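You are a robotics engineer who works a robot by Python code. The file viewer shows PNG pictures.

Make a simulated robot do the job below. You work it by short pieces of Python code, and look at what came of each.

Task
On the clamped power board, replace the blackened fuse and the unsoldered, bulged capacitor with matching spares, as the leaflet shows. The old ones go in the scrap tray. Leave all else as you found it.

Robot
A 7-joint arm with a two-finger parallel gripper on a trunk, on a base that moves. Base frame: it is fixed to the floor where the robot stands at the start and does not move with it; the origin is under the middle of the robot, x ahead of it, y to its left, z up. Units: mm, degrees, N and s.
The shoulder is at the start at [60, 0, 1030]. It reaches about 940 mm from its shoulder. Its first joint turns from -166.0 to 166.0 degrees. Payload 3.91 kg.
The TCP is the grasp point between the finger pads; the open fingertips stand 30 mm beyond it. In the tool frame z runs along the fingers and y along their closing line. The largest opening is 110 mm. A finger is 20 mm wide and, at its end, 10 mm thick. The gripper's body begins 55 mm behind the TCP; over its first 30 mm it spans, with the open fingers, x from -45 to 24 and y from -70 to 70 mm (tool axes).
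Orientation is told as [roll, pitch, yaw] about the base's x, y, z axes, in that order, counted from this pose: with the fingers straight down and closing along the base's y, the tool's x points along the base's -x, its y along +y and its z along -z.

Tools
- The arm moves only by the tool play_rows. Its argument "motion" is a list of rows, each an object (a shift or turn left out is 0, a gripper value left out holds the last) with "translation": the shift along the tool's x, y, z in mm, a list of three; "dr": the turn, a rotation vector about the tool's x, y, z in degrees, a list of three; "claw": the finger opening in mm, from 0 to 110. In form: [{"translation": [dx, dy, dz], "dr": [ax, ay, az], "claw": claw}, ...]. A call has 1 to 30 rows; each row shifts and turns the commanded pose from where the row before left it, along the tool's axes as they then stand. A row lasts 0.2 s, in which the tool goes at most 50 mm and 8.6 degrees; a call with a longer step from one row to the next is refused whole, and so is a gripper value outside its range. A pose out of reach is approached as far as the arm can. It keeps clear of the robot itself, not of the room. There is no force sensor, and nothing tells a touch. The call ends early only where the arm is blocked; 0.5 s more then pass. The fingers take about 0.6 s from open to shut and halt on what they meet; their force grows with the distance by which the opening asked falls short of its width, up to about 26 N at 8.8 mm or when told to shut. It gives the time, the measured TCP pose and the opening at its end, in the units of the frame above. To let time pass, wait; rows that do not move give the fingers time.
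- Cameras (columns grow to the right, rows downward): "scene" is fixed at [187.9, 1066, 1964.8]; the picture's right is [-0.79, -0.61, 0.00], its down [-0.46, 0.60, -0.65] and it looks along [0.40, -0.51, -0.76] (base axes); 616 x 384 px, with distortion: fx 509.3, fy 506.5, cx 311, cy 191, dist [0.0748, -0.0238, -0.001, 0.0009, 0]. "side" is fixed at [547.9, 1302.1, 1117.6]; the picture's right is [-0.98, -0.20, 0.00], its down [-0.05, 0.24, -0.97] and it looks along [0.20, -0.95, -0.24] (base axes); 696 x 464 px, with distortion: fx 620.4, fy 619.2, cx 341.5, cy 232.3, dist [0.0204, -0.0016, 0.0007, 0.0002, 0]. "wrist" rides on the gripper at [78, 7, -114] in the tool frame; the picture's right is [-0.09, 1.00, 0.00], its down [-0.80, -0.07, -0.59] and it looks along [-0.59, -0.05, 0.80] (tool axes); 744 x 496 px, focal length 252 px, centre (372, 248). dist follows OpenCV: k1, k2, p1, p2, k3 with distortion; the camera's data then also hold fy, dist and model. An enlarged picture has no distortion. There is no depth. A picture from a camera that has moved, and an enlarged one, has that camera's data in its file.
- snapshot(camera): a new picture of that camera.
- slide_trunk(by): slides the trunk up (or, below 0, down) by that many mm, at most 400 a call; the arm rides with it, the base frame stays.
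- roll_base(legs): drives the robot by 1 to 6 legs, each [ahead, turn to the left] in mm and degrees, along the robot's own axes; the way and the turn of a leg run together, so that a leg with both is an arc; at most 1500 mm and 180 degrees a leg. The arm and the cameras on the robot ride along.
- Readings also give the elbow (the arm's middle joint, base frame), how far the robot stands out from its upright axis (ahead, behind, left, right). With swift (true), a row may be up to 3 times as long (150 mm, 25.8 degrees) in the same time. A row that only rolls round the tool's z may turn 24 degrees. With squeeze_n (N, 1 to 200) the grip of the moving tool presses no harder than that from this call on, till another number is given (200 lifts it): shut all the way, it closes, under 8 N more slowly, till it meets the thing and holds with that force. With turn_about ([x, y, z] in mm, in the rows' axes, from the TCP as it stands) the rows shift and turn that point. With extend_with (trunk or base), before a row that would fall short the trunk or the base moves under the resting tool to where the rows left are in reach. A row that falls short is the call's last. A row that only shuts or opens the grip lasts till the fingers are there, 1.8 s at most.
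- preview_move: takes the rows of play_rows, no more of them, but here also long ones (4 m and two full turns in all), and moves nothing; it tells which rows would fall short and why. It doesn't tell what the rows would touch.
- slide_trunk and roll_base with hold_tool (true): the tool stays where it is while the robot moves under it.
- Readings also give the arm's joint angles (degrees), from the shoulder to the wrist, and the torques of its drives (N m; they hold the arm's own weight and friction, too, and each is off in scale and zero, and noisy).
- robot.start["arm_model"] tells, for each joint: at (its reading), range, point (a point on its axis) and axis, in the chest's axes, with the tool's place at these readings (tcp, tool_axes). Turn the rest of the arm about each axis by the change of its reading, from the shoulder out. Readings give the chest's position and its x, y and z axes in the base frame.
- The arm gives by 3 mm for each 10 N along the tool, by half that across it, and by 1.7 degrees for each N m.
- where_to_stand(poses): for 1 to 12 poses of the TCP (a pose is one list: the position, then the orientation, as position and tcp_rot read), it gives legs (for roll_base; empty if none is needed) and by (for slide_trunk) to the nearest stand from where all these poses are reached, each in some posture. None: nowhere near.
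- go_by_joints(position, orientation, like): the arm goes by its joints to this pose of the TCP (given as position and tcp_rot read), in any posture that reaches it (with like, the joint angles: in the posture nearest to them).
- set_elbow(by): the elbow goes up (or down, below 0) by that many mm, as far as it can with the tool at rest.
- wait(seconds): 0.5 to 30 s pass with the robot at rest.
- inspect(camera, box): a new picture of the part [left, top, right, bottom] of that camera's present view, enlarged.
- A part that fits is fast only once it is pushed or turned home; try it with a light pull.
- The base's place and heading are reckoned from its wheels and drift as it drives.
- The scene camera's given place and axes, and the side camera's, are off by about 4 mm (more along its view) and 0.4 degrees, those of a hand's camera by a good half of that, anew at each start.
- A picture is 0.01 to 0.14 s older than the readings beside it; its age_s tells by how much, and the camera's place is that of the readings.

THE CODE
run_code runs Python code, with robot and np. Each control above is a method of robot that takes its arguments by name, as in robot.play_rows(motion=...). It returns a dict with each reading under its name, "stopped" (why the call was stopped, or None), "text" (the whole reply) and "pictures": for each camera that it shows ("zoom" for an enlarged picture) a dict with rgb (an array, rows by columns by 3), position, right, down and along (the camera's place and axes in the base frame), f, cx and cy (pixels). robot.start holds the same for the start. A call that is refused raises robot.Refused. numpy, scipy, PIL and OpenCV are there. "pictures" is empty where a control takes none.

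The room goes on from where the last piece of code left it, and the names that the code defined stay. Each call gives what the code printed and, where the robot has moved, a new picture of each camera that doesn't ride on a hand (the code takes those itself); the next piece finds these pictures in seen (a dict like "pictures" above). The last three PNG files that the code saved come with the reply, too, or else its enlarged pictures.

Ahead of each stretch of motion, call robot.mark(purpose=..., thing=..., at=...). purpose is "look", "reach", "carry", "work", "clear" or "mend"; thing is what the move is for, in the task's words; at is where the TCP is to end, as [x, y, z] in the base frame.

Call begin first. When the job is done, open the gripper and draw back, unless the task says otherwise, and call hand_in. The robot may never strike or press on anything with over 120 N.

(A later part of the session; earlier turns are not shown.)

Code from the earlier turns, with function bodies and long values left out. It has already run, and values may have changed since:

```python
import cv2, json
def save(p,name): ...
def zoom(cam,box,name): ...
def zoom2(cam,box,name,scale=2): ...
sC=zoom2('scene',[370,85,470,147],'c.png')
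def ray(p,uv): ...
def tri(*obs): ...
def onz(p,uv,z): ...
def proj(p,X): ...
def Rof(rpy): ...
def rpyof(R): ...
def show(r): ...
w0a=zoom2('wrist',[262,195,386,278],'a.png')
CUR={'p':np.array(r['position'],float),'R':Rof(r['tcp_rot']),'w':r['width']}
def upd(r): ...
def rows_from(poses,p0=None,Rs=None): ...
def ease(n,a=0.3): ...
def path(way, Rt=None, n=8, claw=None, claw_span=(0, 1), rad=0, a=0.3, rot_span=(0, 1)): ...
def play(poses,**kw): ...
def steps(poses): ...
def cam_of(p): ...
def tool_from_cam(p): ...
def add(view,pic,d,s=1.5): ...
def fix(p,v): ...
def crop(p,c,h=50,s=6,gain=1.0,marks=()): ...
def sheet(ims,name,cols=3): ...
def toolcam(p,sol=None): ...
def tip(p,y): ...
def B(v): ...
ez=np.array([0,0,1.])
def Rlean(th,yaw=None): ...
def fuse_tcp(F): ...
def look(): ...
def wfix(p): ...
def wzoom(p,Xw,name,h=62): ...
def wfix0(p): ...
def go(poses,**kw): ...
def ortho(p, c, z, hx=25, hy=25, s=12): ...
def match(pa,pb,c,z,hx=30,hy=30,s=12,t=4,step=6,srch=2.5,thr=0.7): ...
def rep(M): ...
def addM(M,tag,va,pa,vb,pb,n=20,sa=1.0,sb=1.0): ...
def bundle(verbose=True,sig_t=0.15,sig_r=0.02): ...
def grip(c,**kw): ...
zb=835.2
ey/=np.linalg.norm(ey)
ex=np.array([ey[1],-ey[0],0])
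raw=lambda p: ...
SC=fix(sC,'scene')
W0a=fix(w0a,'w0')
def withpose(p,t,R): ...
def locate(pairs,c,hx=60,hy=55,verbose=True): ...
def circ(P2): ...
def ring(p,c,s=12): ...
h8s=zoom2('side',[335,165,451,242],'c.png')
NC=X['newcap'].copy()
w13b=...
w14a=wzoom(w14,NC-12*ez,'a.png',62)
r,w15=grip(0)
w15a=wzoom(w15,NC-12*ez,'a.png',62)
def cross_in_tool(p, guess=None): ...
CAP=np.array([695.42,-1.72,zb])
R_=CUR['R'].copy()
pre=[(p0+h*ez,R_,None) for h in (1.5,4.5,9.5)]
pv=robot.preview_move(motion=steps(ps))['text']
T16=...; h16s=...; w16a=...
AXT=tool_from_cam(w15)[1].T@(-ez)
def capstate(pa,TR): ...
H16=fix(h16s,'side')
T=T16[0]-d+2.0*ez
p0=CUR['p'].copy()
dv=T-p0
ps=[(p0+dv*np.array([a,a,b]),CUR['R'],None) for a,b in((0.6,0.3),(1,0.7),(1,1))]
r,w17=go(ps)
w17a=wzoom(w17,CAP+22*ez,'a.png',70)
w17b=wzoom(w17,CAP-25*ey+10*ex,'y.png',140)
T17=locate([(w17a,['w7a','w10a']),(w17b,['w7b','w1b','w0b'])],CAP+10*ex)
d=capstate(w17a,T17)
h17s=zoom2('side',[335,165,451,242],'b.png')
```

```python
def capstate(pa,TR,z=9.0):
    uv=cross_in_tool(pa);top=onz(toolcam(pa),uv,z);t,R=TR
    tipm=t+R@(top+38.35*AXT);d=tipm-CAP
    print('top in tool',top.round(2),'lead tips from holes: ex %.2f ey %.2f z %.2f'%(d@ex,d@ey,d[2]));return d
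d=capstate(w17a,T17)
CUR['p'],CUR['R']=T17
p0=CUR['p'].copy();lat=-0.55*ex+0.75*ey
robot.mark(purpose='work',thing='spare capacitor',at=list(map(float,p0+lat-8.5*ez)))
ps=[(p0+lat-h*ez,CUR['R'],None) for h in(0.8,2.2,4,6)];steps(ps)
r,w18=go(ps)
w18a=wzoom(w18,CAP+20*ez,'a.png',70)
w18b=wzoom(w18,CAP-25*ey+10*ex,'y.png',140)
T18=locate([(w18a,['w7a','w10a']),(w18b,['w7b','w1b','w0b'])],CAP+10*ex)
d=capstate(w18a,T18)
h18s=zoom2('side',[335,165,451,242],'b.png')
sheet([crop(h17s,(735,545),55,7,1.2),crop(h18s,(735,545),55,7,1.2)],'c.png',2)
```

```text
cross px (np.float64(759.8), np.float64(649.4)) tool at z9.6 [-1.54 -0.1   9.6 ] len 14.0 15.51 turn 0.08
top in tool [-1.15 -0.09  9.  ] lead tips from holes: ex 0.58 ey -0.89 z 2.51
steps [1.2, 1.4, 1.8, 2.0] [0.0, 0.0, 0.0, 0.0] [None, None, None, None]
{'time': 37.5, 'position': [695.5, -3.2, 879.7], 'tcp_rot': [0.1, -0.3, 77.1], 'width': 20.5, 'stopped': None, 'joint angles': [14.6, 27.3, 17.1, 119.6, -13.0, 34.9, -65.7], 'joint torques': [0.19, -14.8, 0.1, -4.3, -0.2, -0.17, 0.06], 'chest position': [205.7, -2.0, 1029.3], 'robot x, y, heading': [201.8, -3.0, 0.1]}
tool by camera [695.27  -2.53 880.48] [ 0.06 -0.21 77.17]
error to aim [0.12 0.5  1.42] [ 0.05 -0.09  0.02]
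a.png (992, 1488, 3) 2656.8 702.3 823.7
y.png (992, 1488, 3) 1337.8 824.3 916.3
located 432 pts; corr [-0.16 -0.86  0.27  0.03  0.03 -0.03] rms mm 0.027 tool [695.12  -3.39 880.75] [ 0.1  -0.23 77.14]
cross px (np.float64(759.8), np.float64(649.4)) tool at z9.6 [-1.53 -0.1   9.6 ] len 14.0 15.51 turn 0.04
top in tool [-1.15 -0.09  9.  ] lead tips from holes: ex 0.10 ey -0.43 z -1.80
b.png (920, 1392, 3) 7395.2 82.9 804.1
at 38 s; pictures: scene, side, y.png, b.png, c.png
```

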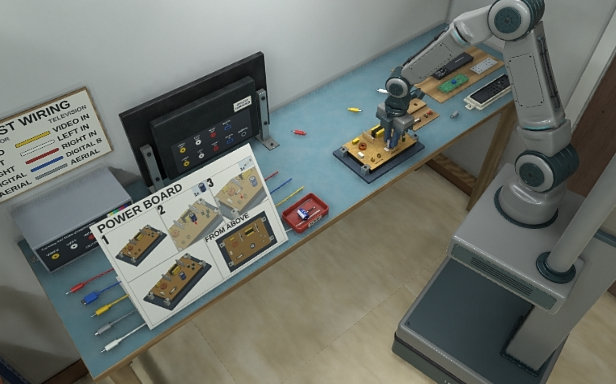

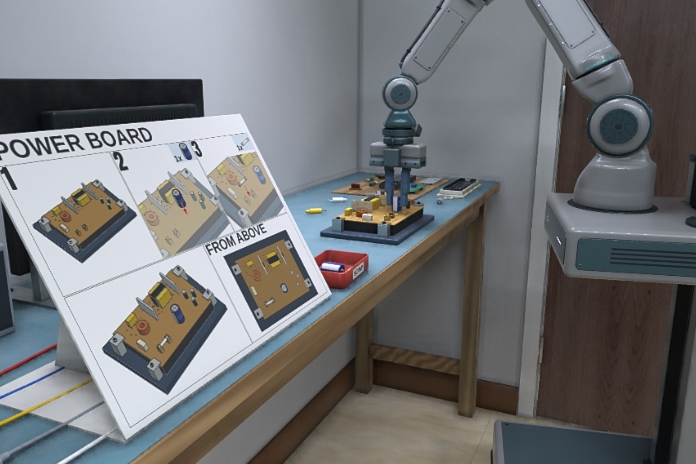

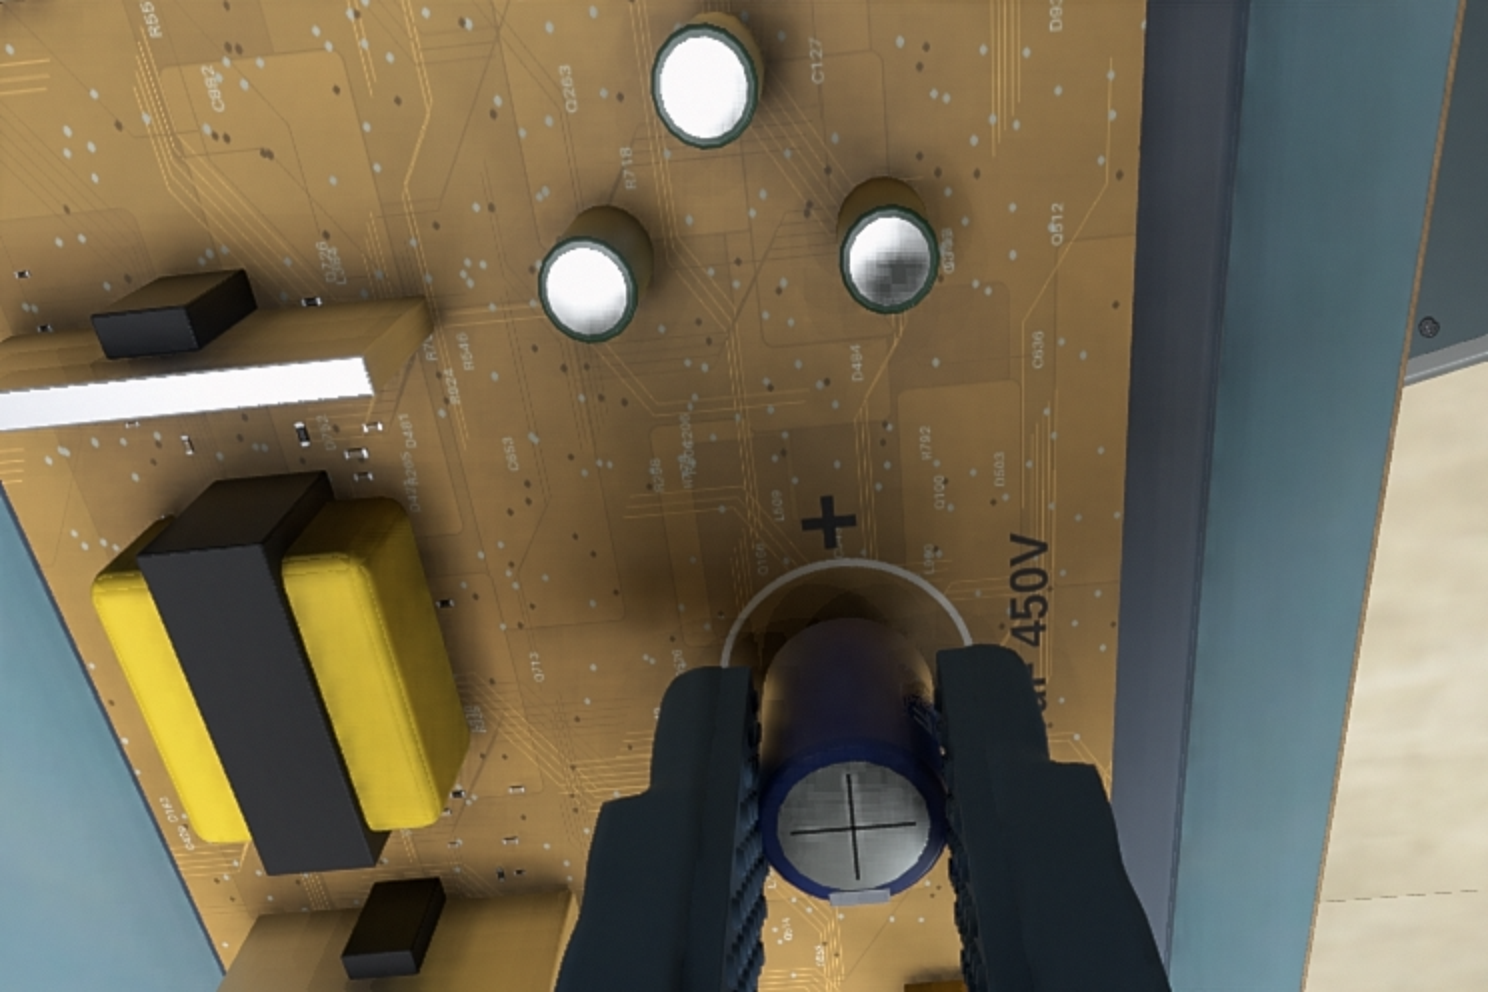

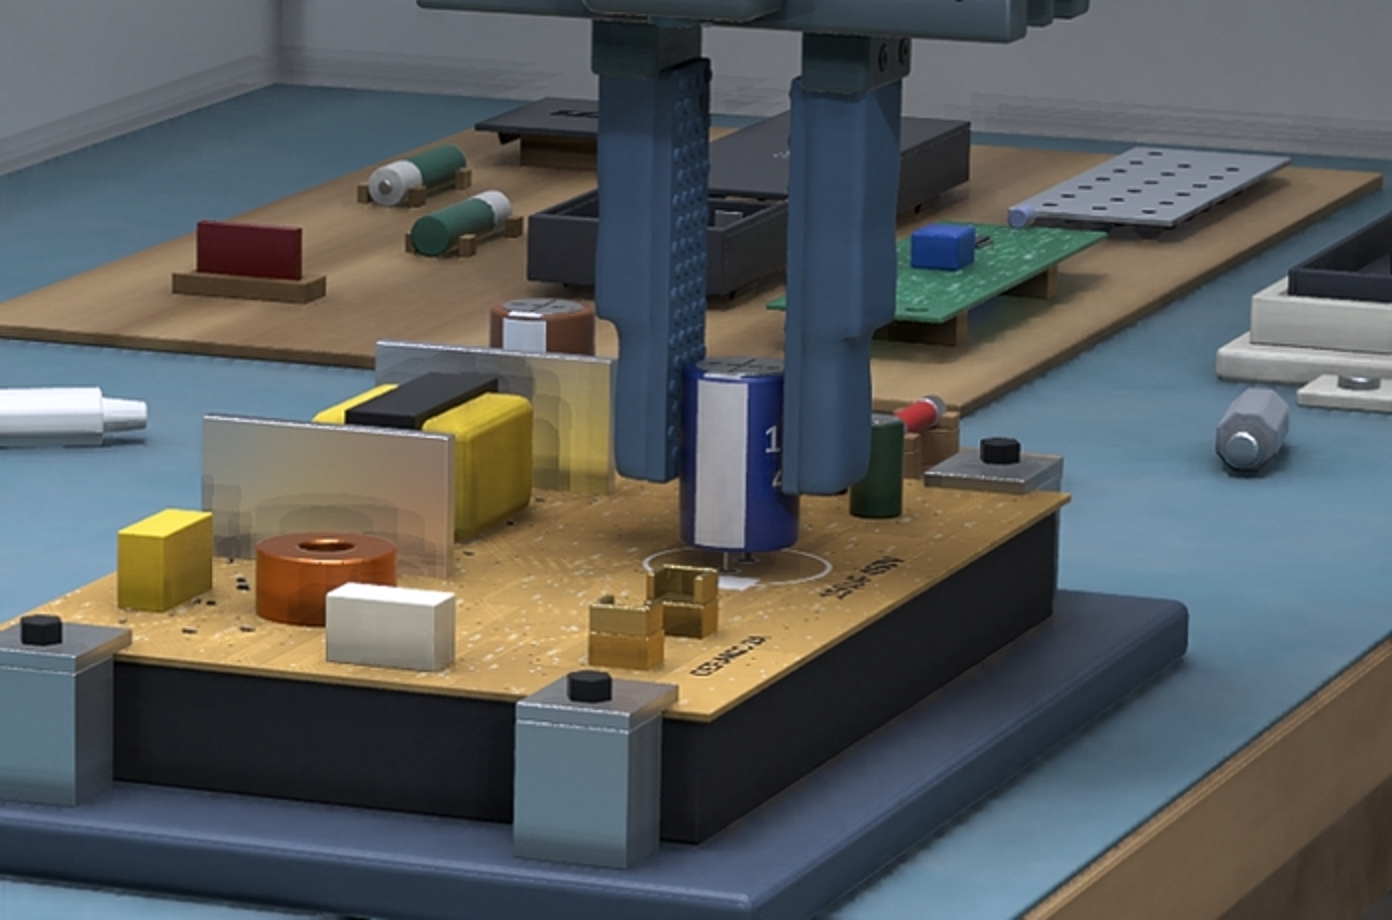

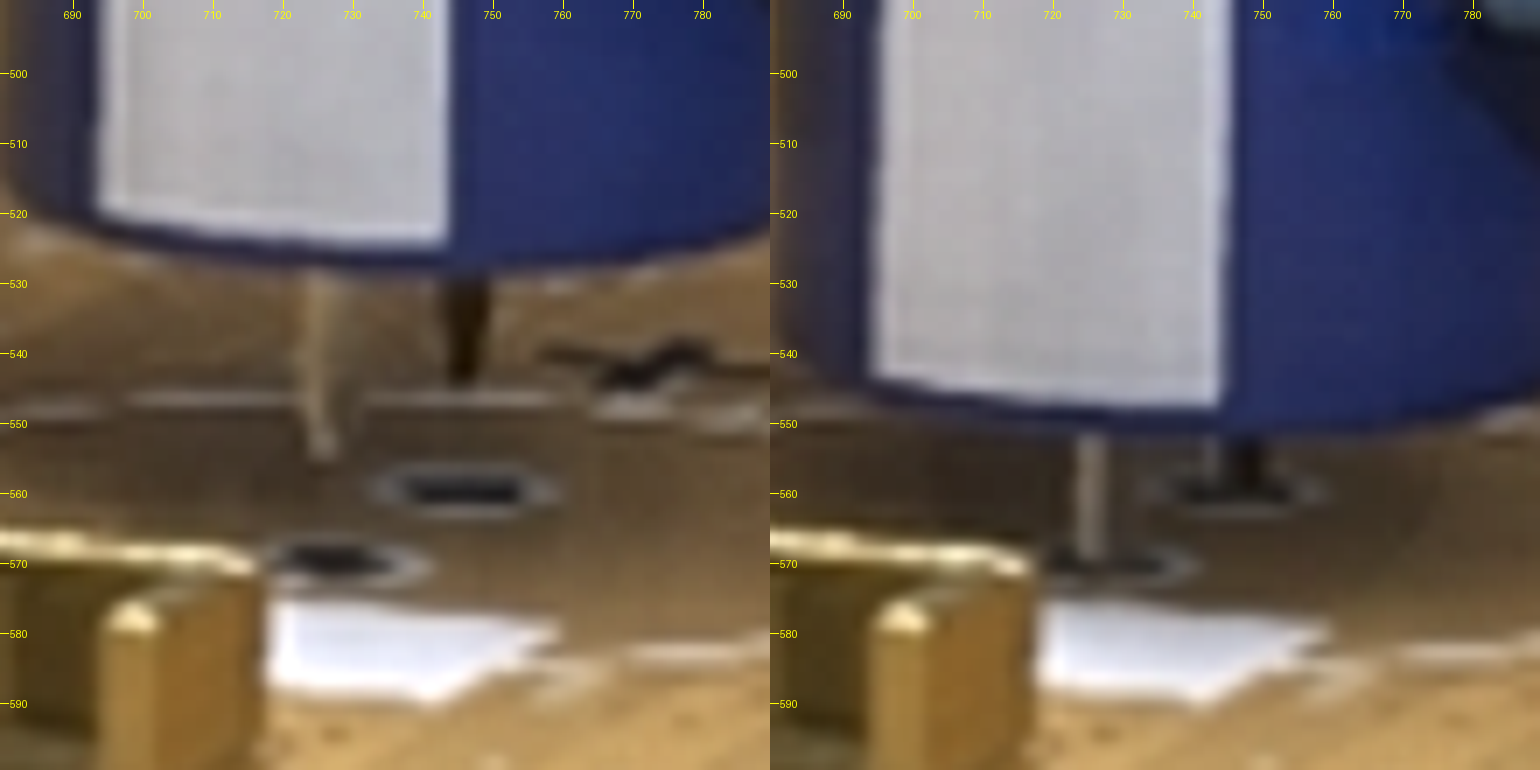

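```python
CUR['p'],CUR['R']=T18
p0=CUR['p'].copy()
robot.mark(purpose='work',thing='spare capacitor',at=list(map(float,p0-4.2*ez)))
ps=[(p0+0.2*ey-h*ez,CUR['R'],None) for h in(1.5,3.5,5.5,7,7.5)];steps(ps)
r,w19=go(ps)
w19a=wzoom(w19,CAP+18*ez,'a.png',70)
w19b=wzoom(w19,CAP-25*ey+10*ex,'y.png',140)
T19=locate([(w19a,['w7a','w10a']),(w19b,['w7b','w1b','w0b'])],CAP+10*ex)
d=capstate(w19a,T19)
h19s=zoom2('side',[335,165,451,242],'b.png')
sheet([crop(h8s,(735,545),55,7,1.2),crop(h19s,(735,545),55,7,1.2)],'c.png',2)
```

```text
steps [1.5, 2.0, 2.0, 1.5, 0.5] [0.0, 0.0, 0.0, 0.0, 0.0] [None, None, None, None, None]
{'time': 38.6, 'position': [694.5, -3.5, 875.6], 'tcp_rot': [0.0, -0.2, 77.2], 'width': 20.5, 'stopped': None, 'joint angles': [14.4, 27.9, 16.9, 119.5, -13.3, 34.4, -65.6], 'joint torques': [1.05, -12.26, -0.38, -4.06, -0.27, -0.49, 0.0], 'chest position': [204.7, -0.5, 1030.2], 'robot x, y, heading': [201.8, -3.0, 0.1]}
tool by camera [694.05  -3.1  876.35] [ 0.15 -0.2  77.2 ]
error to aim [-1.11  0.09  3.1 ] [-0.02  0.06  0.06]
a.png (992, 1488, 3) 2656.8 712.9 791.9
y.png (992, 1488, 3) 1337.8 829.5 900.3
located 440 pts; corr [ 1.18 -0.01 -0.06  0.04 -0.01 -0.01] rms mm 0.03 tool [695.23  -3.11 876.3 ] [ 0.15 -0.24 77.19]
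cross px (np.float64(770.5), np.float64(617.8)) tool at z9.6 [-1.55 -0.09  9.6 ] len 13.95 15.44 turn 0.06
top in tool [-1.16 -0.08  9.  ] lead tips from holes: ex 0.09 ey -0.11 z -6.25
b.png (920, 1392, 3) 7395.2 82.9 804.1
at 39 s; pictures: scene, side, y.png, b.png, c.png
```

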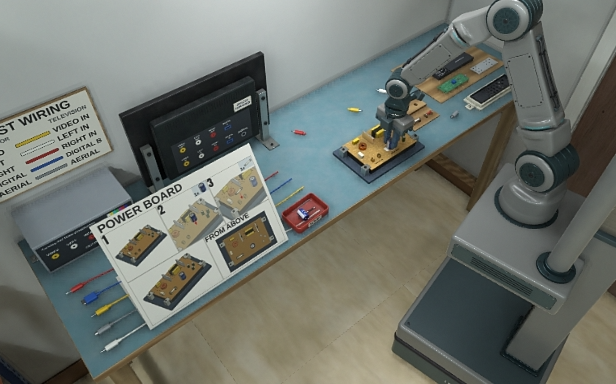

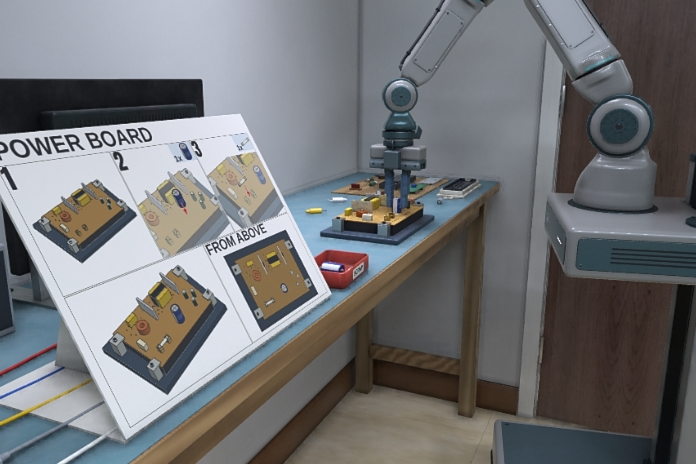

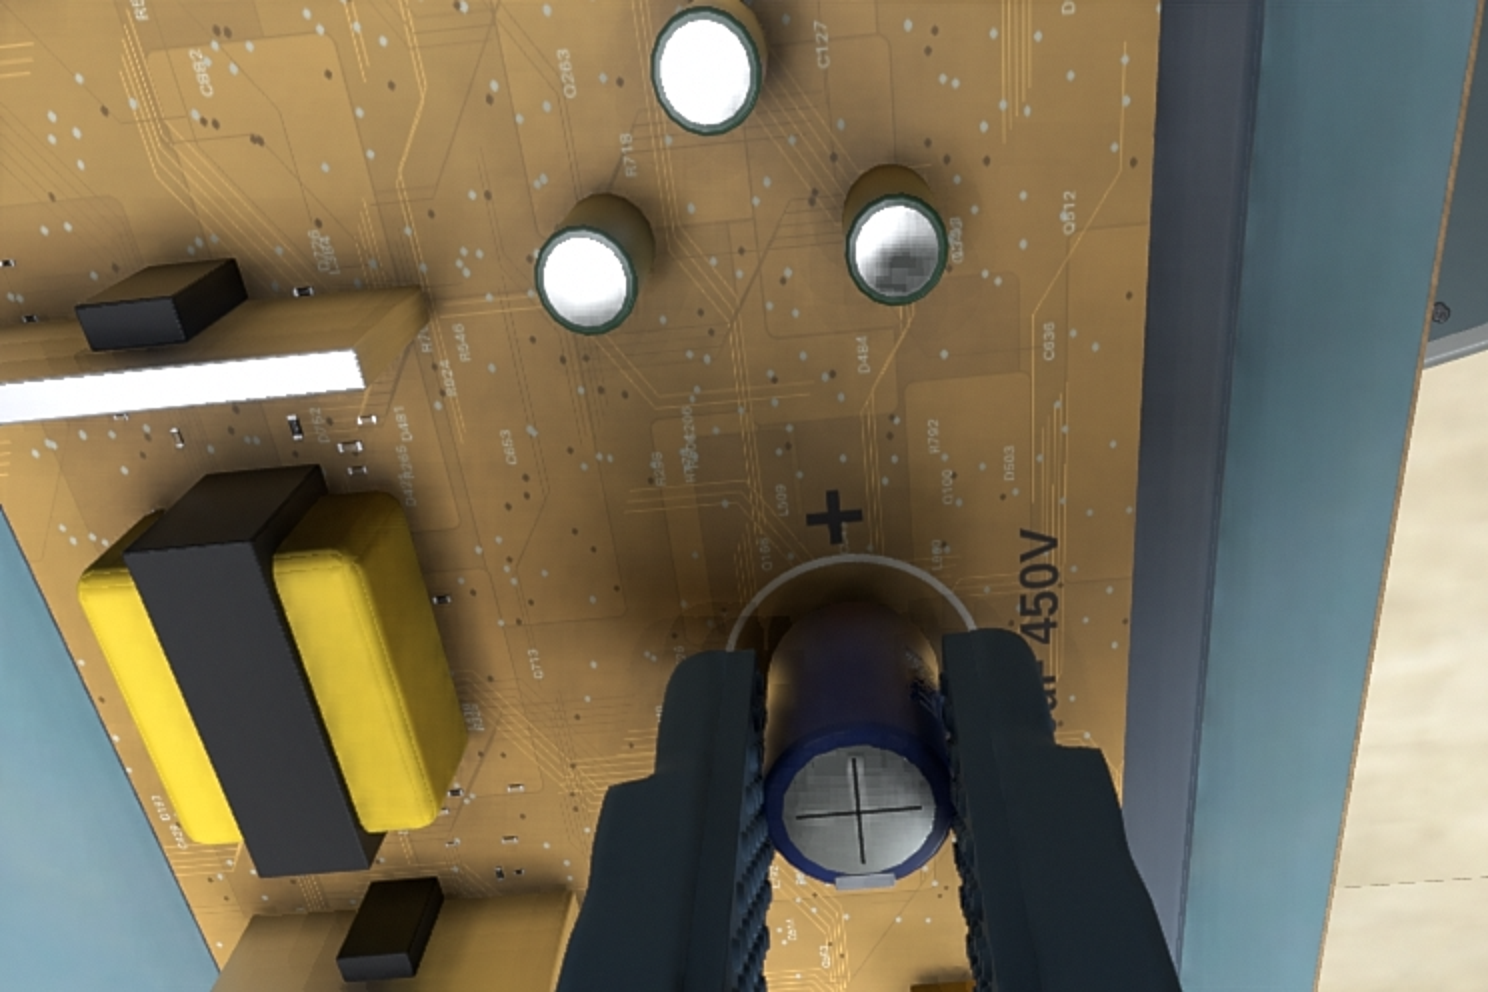

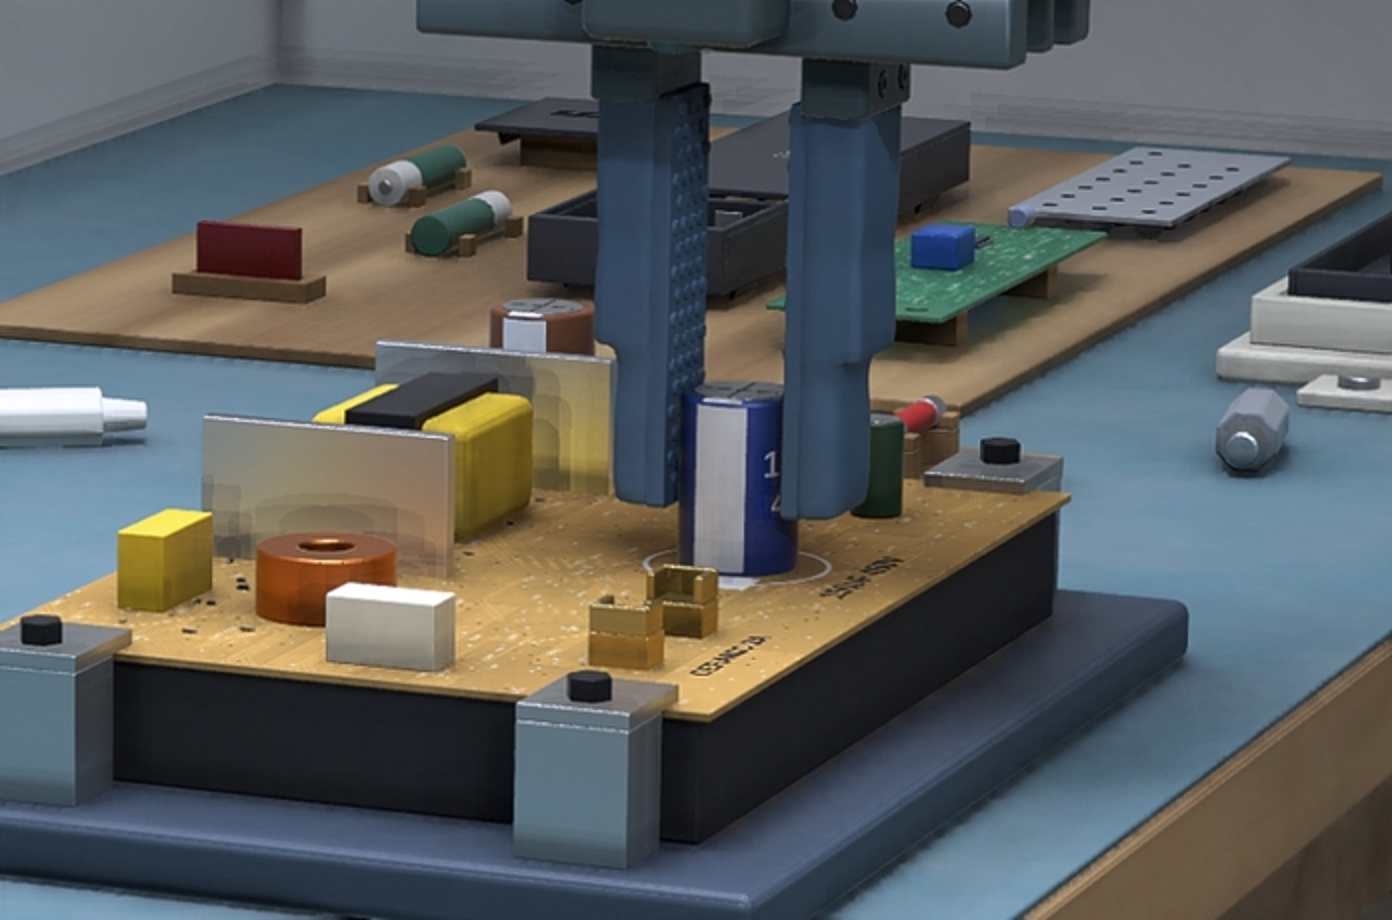

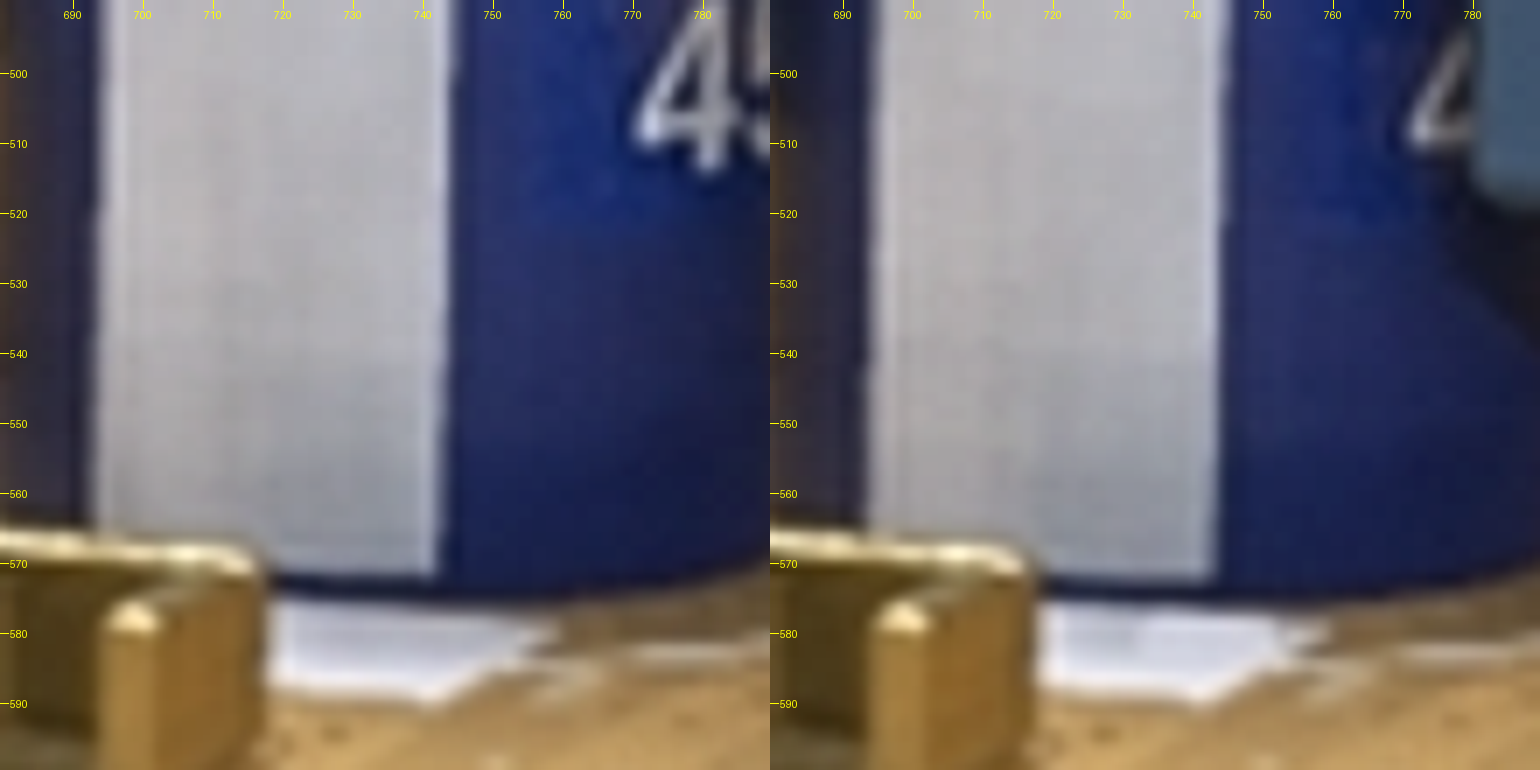

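```python
CUR['p'],CUR['R']=T19
p0=CUR['p'].copy()
robot.mark(purpose='work',thing='spare capacitor',at=list(map(float,p0)))
r,w20=go([(p0+h*ez,CUR['R'],None) for h in(1.2,2.5)])
def capcheck(w,tag='c.png'):
    a=wzoom(w,CAP+18*ez,'x.png',70);b=wzoom(w,CAP-25*ey+10*ex,'y.png',140)
    T=locate([(a,['w7a','w10a']),(b,['w7b','w1b','w0b'])],CAP+10*ex);capstate(a,T)
    import os;os.remove('x.png');os.remove('y.png')
    return T
T20=capcheck(w20)
```

```text
{'time': 39.1, 'position': [694.5, -3.5, 875.6], 'tcp_rot': [0.0, -0.2, 77.2], 'width': 20.5, 'stopped': None, 'joint angles': [14.5, 27.7, 16.9, 119.7, -13.2, 34.3, -65.6], 'joint torques': [0.08, -14.26, 0.18, -4.21, -0.15, -0.07, 0.07], 'chest position': [205.2, -0.5, 1030.0], 'robot x, y, heading': [201.8, -3.0, 0.1]}
tool by camera [693.98  -3.1  876.27] [ 0.1  -0.21 77.19]
error to aim [-1.26  0.   -2.52] [-0.04 -0.05  0.  ]
x.png (992, 1488, 3) 2656.8 712.9 791.9
y.png (992, 1488, 3) 1337.8 829.5 900.3
located 445 pts; corr [ 1.22  0.01 -0.01  0.04  0.   -0.  ] rms mm 0.028 tool [695.2   -3.1  876.27] [ 0.11 -0.25 77.19]
cross px (np.float64(770.4), np.float64(617.8)) tool at z9.6 [-1.55 -0.1   9.6 ] len 13.95 15.44 turn 0.05
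top in tool [-1.16 -0.08  9.  ] lead tips from holes: ex 0.10 ey -0.10 z -6.28
at 39 s; pictures: scene, side, 153_zoom.png, 154_zoom.png
```

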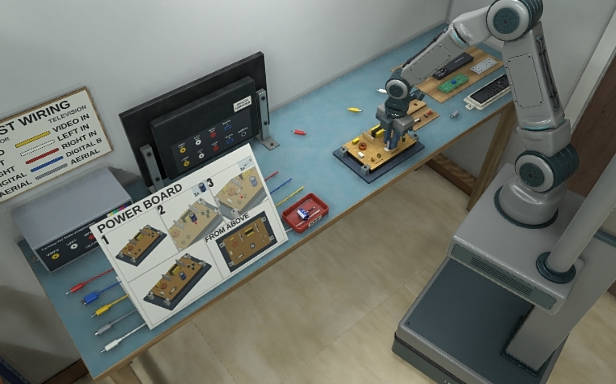

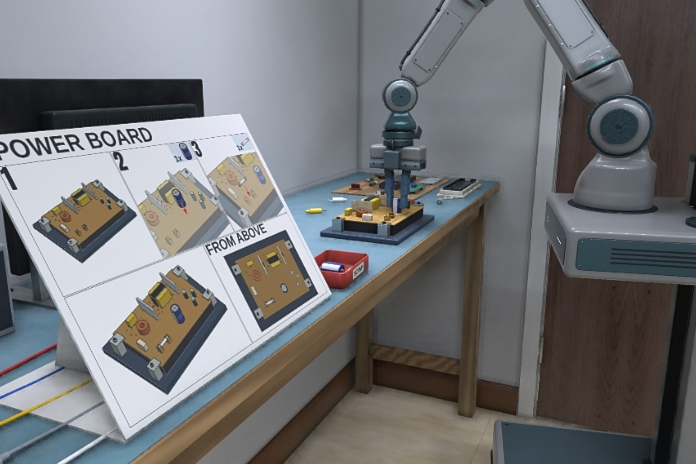

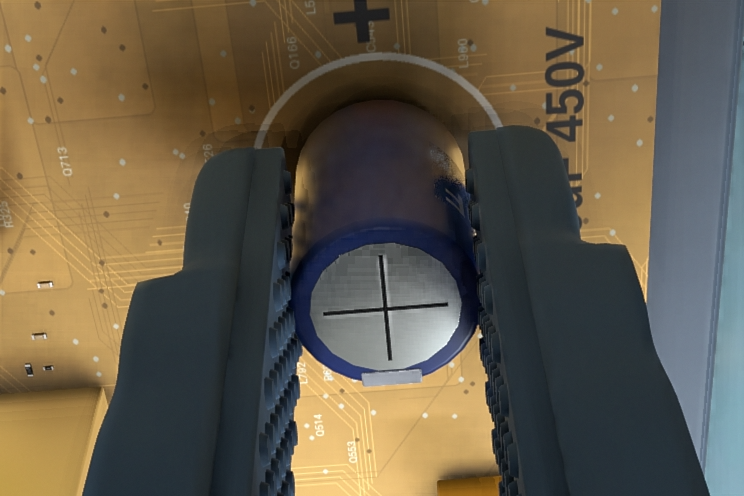

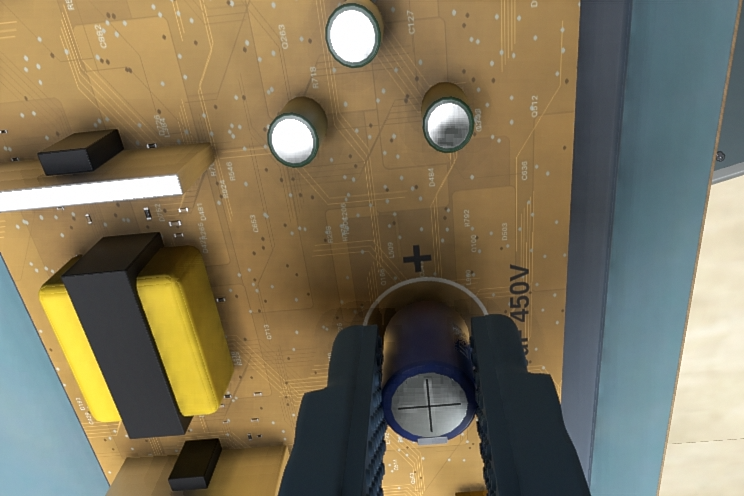

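```python
CUR['p'],CUR['R']=T20
p0=CUR['p'].copy()
r,w21=go([(p0+h*ez,CUR['R'],None) for h in(1.6,3.2,4.2)])
T21=capcheck(w21)
h21s=zoom2('side',[335,165,451,242],'b.png')
sheet([crop(h19s,(735,545),55,7,1.2),crop(h21s,(735,545),55,7,1.2)],'c.png',2)
```

```text
{'time': 39.9, 'position': [694.5, -3.4, 875.6], 'tcp_rot': [0.1, -0.4, 77.0], 'width': 20.5, 'stopped': None, 'joint angles': [14.4, 27.7, 16.8, 119.7, -13.3, 34.4, -65.4], 'joint torques': [0.56, -17.24, 1.05, -5.18, -0.01, 0.1, 0.02], 'chest position': [204.3, -1.3, 1030.6], 'robot x, y, heading': [201.8, -3.0, 0.1]}
tool by camera [694.02  -3.03 876.28] [ 0.13 -0.14 77.17]
error to aim [-1.18  0.06 -4.19] [-0.1   0.04 -0.02]
x.png (992, 1488, 3) 2656.8 712.9 791.9
y.png (992, 1488, 3) 1337.8 829.5 900.3
located 444 pts; corr [ 1.18 -0.02  0.01  0.04 -0.02 -0.  ] rms mm 0.028 tool [695.2   -3.05 876.29] [ 0.12 -0.18 77.16]
cross px (np.float64(770.2), np.float64(617.8)) tool at z9.6 [-1.55 -0.11  9.6 ] len 13.95 15.44 turn 0.07
top in tool [-1.16 -0.09  9.  ] lead tips from holes: ex 0.09 ey -0.11 z -6.26
b.png (920, 1392, 3) 7395.2 82.9 804.1
at 40 s; pictures: scene, side, b.png, c.png
```

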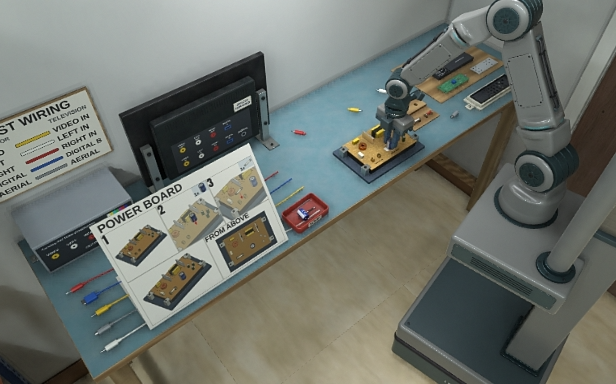

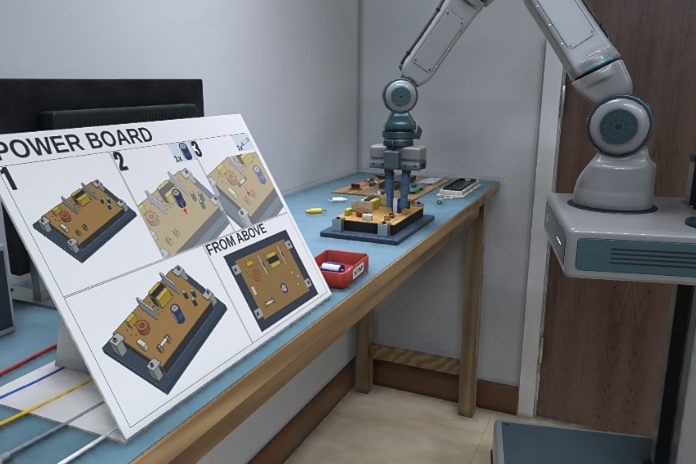

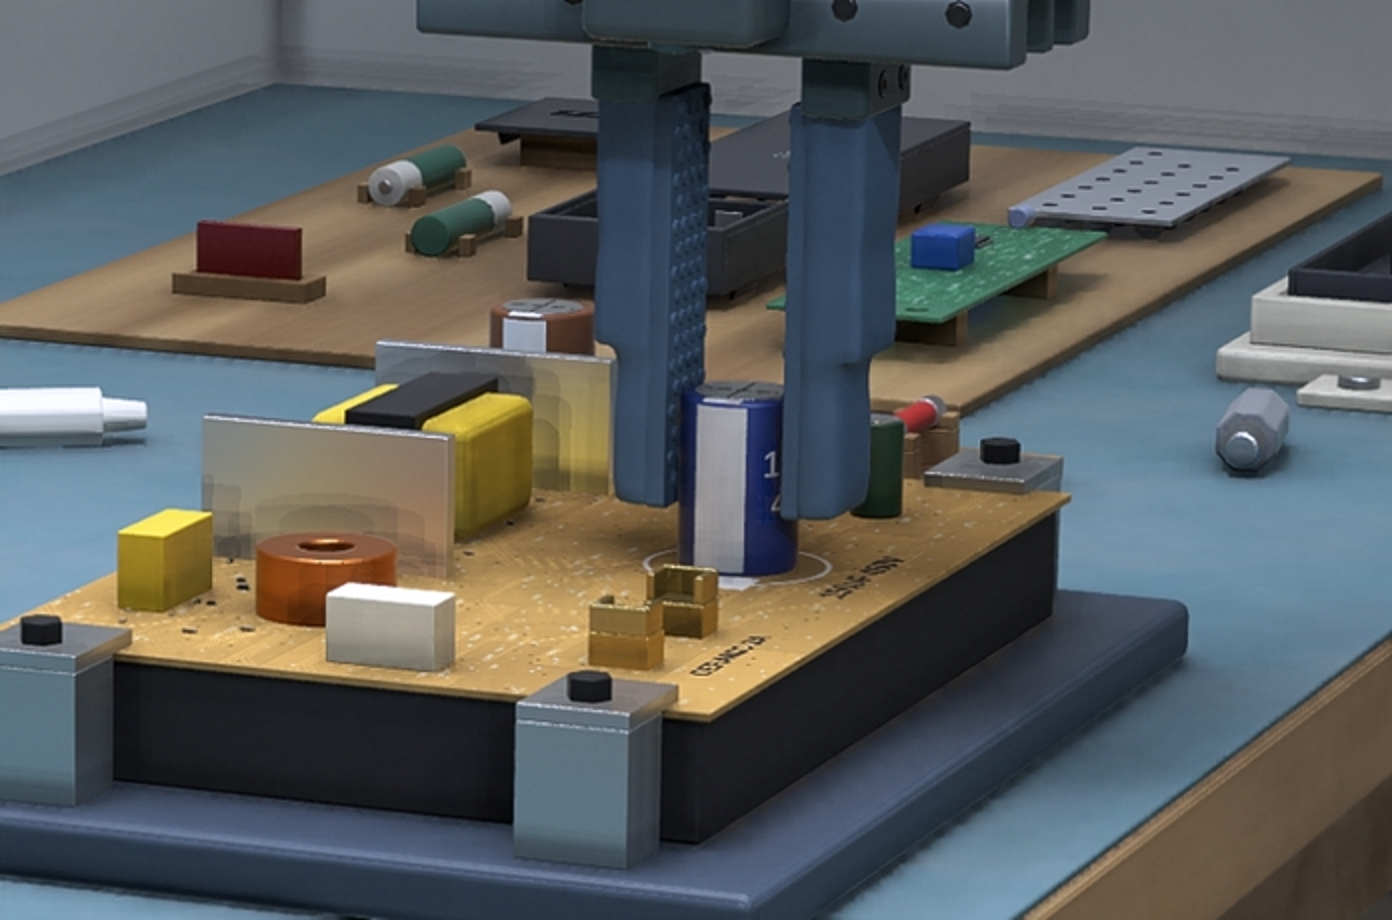

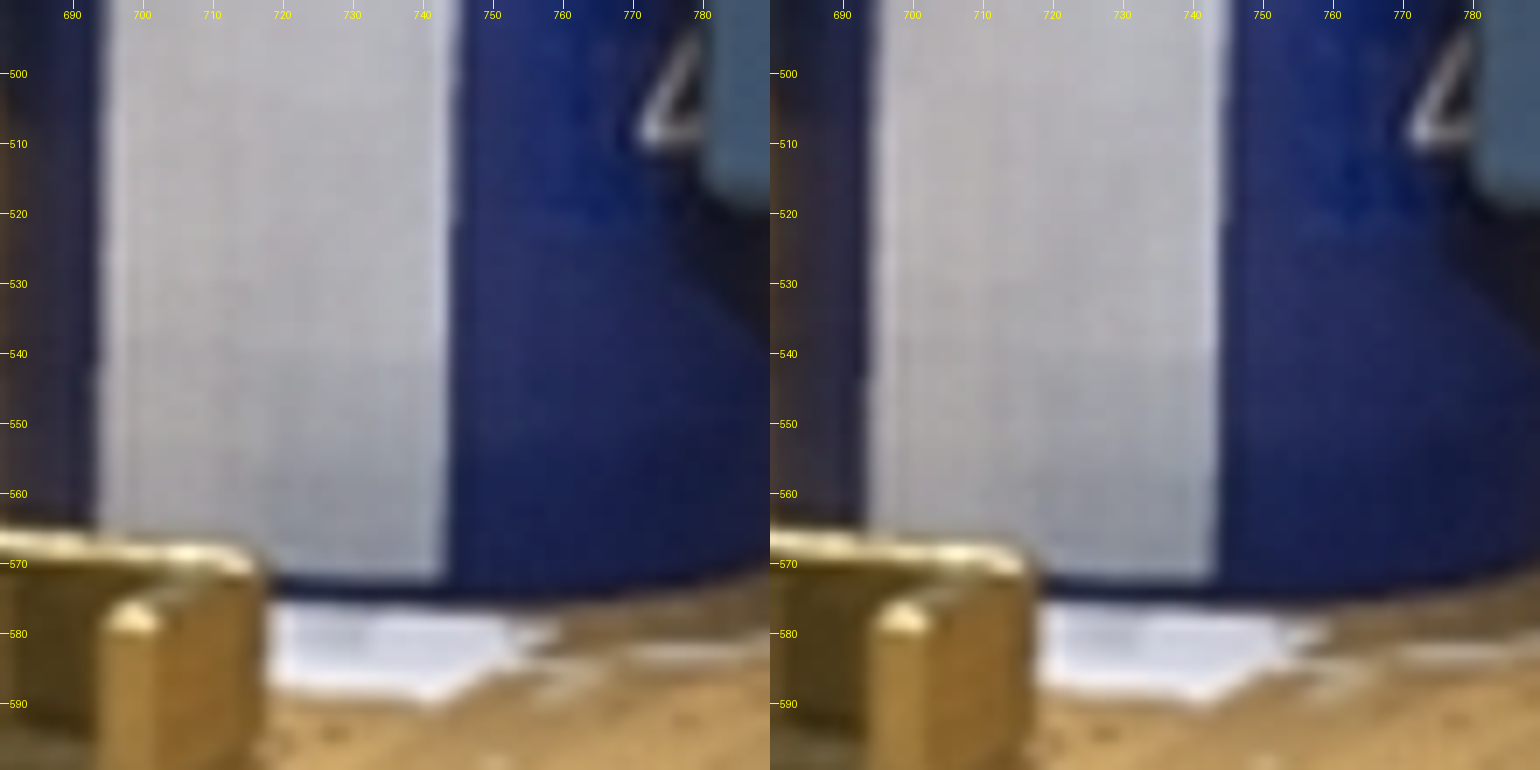

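```python
CUR['p'],CUR['R']=T21
p0=CUR['p'].copy()
r,w22=go([(p0+1.3*ez,CUR['R'],None)])
T22=capcheck(w22)
h22s=zoom2('side',[335,165,451,242],'b.png')
sheet([crop(h19s,(735,545),55,7,1.2),crop(h22s,(735,545),55,7,1.2)],'b.png',2)
# the white spare fuse, from the pictures taken so far
W13b=fix(w13b,'w0');W13b=w13b
print('near end',tri((W0a,(934,412)),(SC,(539,461))))
print('far end',tri((W0a,(699,384)),(SC,(617,412))))
sheet([crop(w0a,(818,390),140,4),crop(sC,(575,445),70,8)],'c.png',2)
```

```text
{'time': 40.3, 'position': [694.6, -3.5, 875.7], 'tcp_rot': [0.3, -0.2, 77.2], 'width': 20.5, 'stopped': None, 'joint angles': [14.6, 27.7, 17.0, 119.6, -13.2, 34.6, -65.6], 'joint torques': [1.29, -19.04, 0.62, -7.37, -0.22, 0.0, -0.01], 'chest position': [204.6, -1.2, 1030.5], 'robot x, y, heading': [201.8, -3.0, 0.1]}
tool by camera [695.64  -2.43 876.9 ] [ 0.29 -0.32 77.11]
error to aim [ 0.45  0.62 -0.69] [ 0.18  0.14 -0.05]
x.png (992, 1488, 3) 2656.8 691.7 813.1
y.png (992, 1488, 3) 1337.8 824.3 911.1
located 445 pts; corr [-0.42 -0.71 -0.55 -0.04 -0.1   0.04] rms mm 0.027 tool [695.22  -3.14 876.36] [ 0.19 -0.31 77.16]
cross px (np.float64(749.0), np.float64(639.0)) tool at z9.6 [-1.55 -0.11  9.6 ] len 13.95 15.51 turn 0.07
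top in tool [-1.16 -0.1   9.  ] lead tips from holes: ex 0.08 ey -0.09 z -6.19
b.png (920, 1392, 3) 7395.2 82.9 804.1
near end (array([ 703.8126, -169.5582,  817.0059]), [0.44, 0.44])
far end (array([ 697.2929, -201.0111,  816.0464]), [0.22, 0.22])
at 40 s; pictures: scene, side, b.png
```

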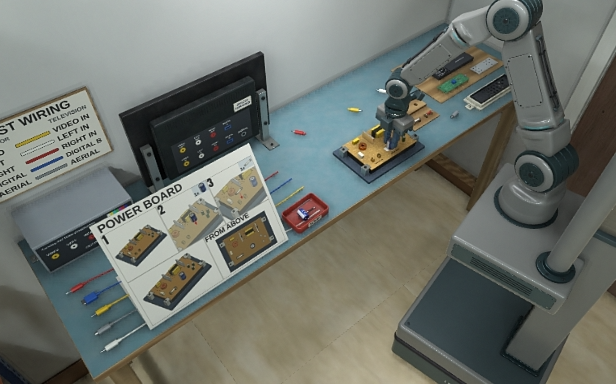

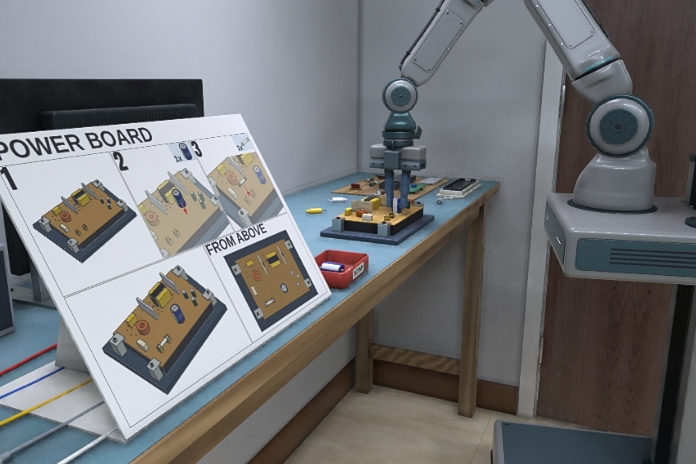

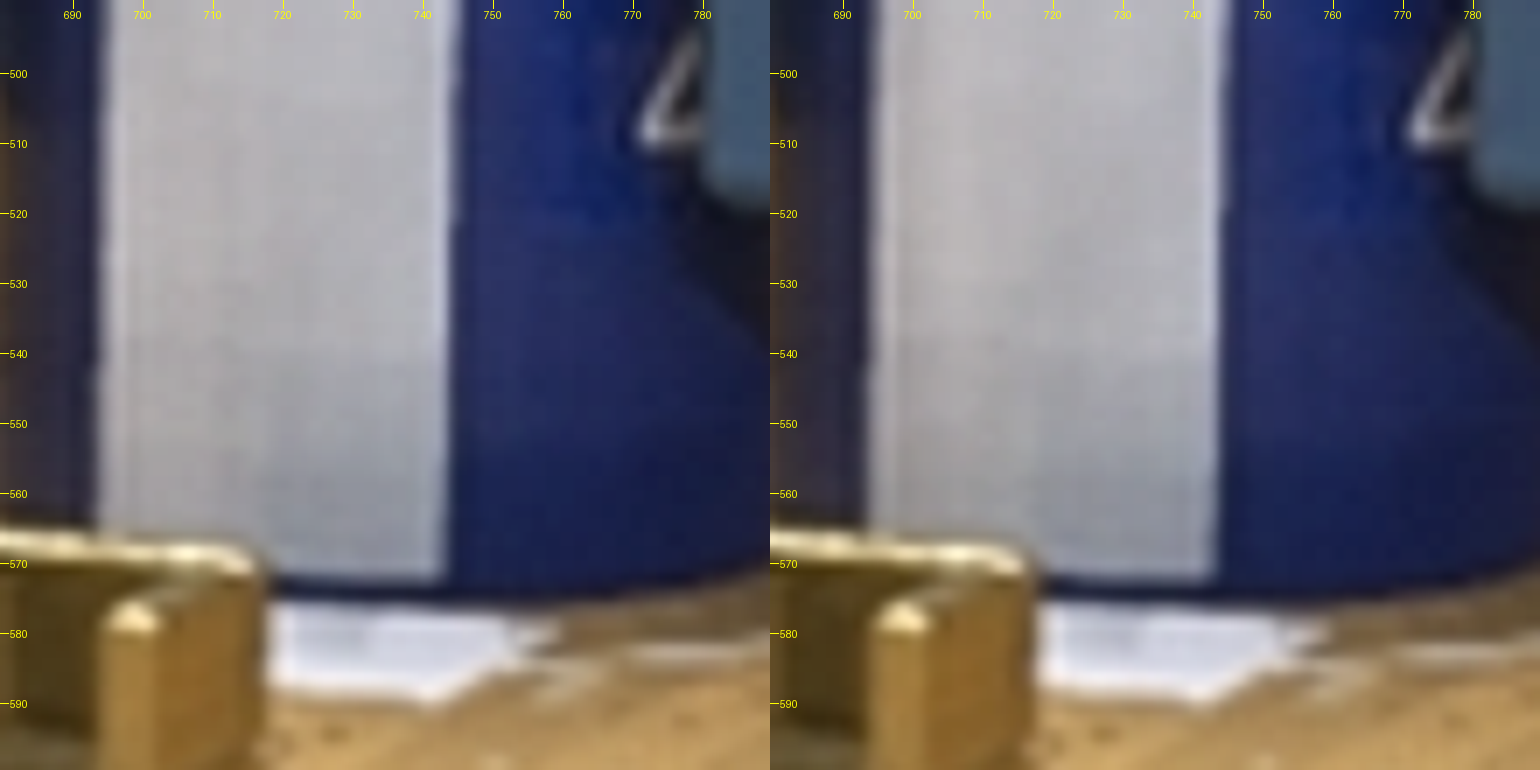

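```python
CUR['p'],CUR['R']=T22
p0=CUR['p'].copy()
robot.mark(purpose='clear',thing='spare capacitor',at=list(map(float,p0)))
r=robot.play_rows(motion=rows_from([(p0-2.5*ez,CUR['R'],None)])+[{'claw':31}]);show(r);CUR['w']=r['width'];w23=look()
b=wzoom(w23,CAP-25*ey+10*ex,'y.png',140);CUR['p'],CUR['R']=locate([(b,['w7b','w1b','w0b'])],CAP+10*ex)
SF=np.array([700.5,-185.3,816.4])
RF=Rlean(30)
T=fuse_tcp(SF);H=T+18*ez
robot.mark(purpose='reach',thing='spare fuse',at=list(map(float,T)))
p0=CUR['p'].copy()
ps=path([[p0[0],p0[1],922],[H[0],H[1],918],H],RF,n=14,rad=[20,42],a=0.3,claw=20,claw_span=(0.3,0.7),rot_span=(0.15,0.9))
pv=robot.preview_move(motion=steps(ps))['text'];print(pv,H)
print([np.round(q[0]).tolist() for q in ps])
if 'every row is in reach' in pv:
    r,w24=go(ps)
    w24a=wzoom(w24,SF,'a.png',62)
    w24b=wzoom(w24,SF-20*ey+20*ex,'b.png',160)
    h24s=zoom2('side',[335,165,451,242],'c.png')
```

```text
{'time': 41.1, 'position': [693.5, -3.3, 876.9], 'tcp_rot': [0.0, -0.2, 77.1], 'width': 30.6, 'stopped': None, 'joint angles': [14.4, 27.6, 16.8, 119.9, -13.4, 34.3, -65.4], 'joint torques': [0.22, -16.93, 1.18, -5.06, 0.0, 0.01, 0.01], 'chest position': [204.3, -1.5, 1030.7], 'robot x, y, heading': [201.8, -3.0, 0.1]}
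tool by camera [694.67  -3.48 876.38] [ 0.06 -0.14 77.15]
y.png (992, 1488, 3) 1337.8 824.3 895.1
located 322 pts; corr [ 0.13 -0.22  0.07 -0.03 -0.   -0.01] rms mm 0.032 tool [694.8   -3.71 876.44] [ 0.05 -0.11 77.14]
steps [3.1, 9.2, 15.3, 19.9, 25.6, 25.7, 25.7, 25.7, 25.7, 25.2, 21.1, 15.3, 9.2, 3.1] [0.0, 0.0, 0.0, 1.8, 4.1, 4.1, 4.1, 4.1, 4.1, 4.1, 3.4, 0.4, 0.0, 0.0] [None, None, None, None, None, 28.0, 25.3, 22.6, 20.0, 20.0, 20.0, 20.0, 20.0, 20.0]
every row is in reach [ 702.6456 -175.9021  860.6808]
[[695.0, -4.0, 880.0], [695.0, -4.0, 889.0], [695.0, -4.0, 904.0], [695.0, -15.0, 920.0], [696.0, -41.0, 921.0], [698.0, -66.0, 921.0], [699.0, -92.0, 920.0], [700.0, -117.0, 919.0], [701.0, -143.0, 918.0], [702.0, -166.0, 907.0], [703.0, -175.0, 888.0], [703.0, -176.0, 873.0], [703.0, -176.0, 864.0], [703.0, -176.0, 861.0]]
{'time': 44.1, 'position': [702.9, -175.5, 862.6], 'tcp_rot': [-0.1, 29.9, 77.1], 'width': 19.6, 'stopped': None, 'joint angles': [7.6, 35.2, -1.9, 113.1, -44.7, 43.2, -49.9], 'joint torques': [-0.12, -19.37, -1.16, -4.91, -0.45, 0.34, 0.06], 'chest position': [204.4, -1.4, 1030.6], 'robot x, y, heading': [201.8, -3.0, 0.1]}
tool by camera [ 703.75 -175.11  863.26] [-0.1  29.95 77.08]
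error to aim [1.11 0.79 2.58] [ 0.03 -0.09 -0.01]
a.png (992, 1488, 3) 3021.0 660.5 844.5
b.png (992, 1488, 3) 1167.0 851.1 751.5
c.png (920, 1392, 3) 7395.2 82.9 804.1
at 44 s; pictures: scene, side, a.png, b.png, c.png
```

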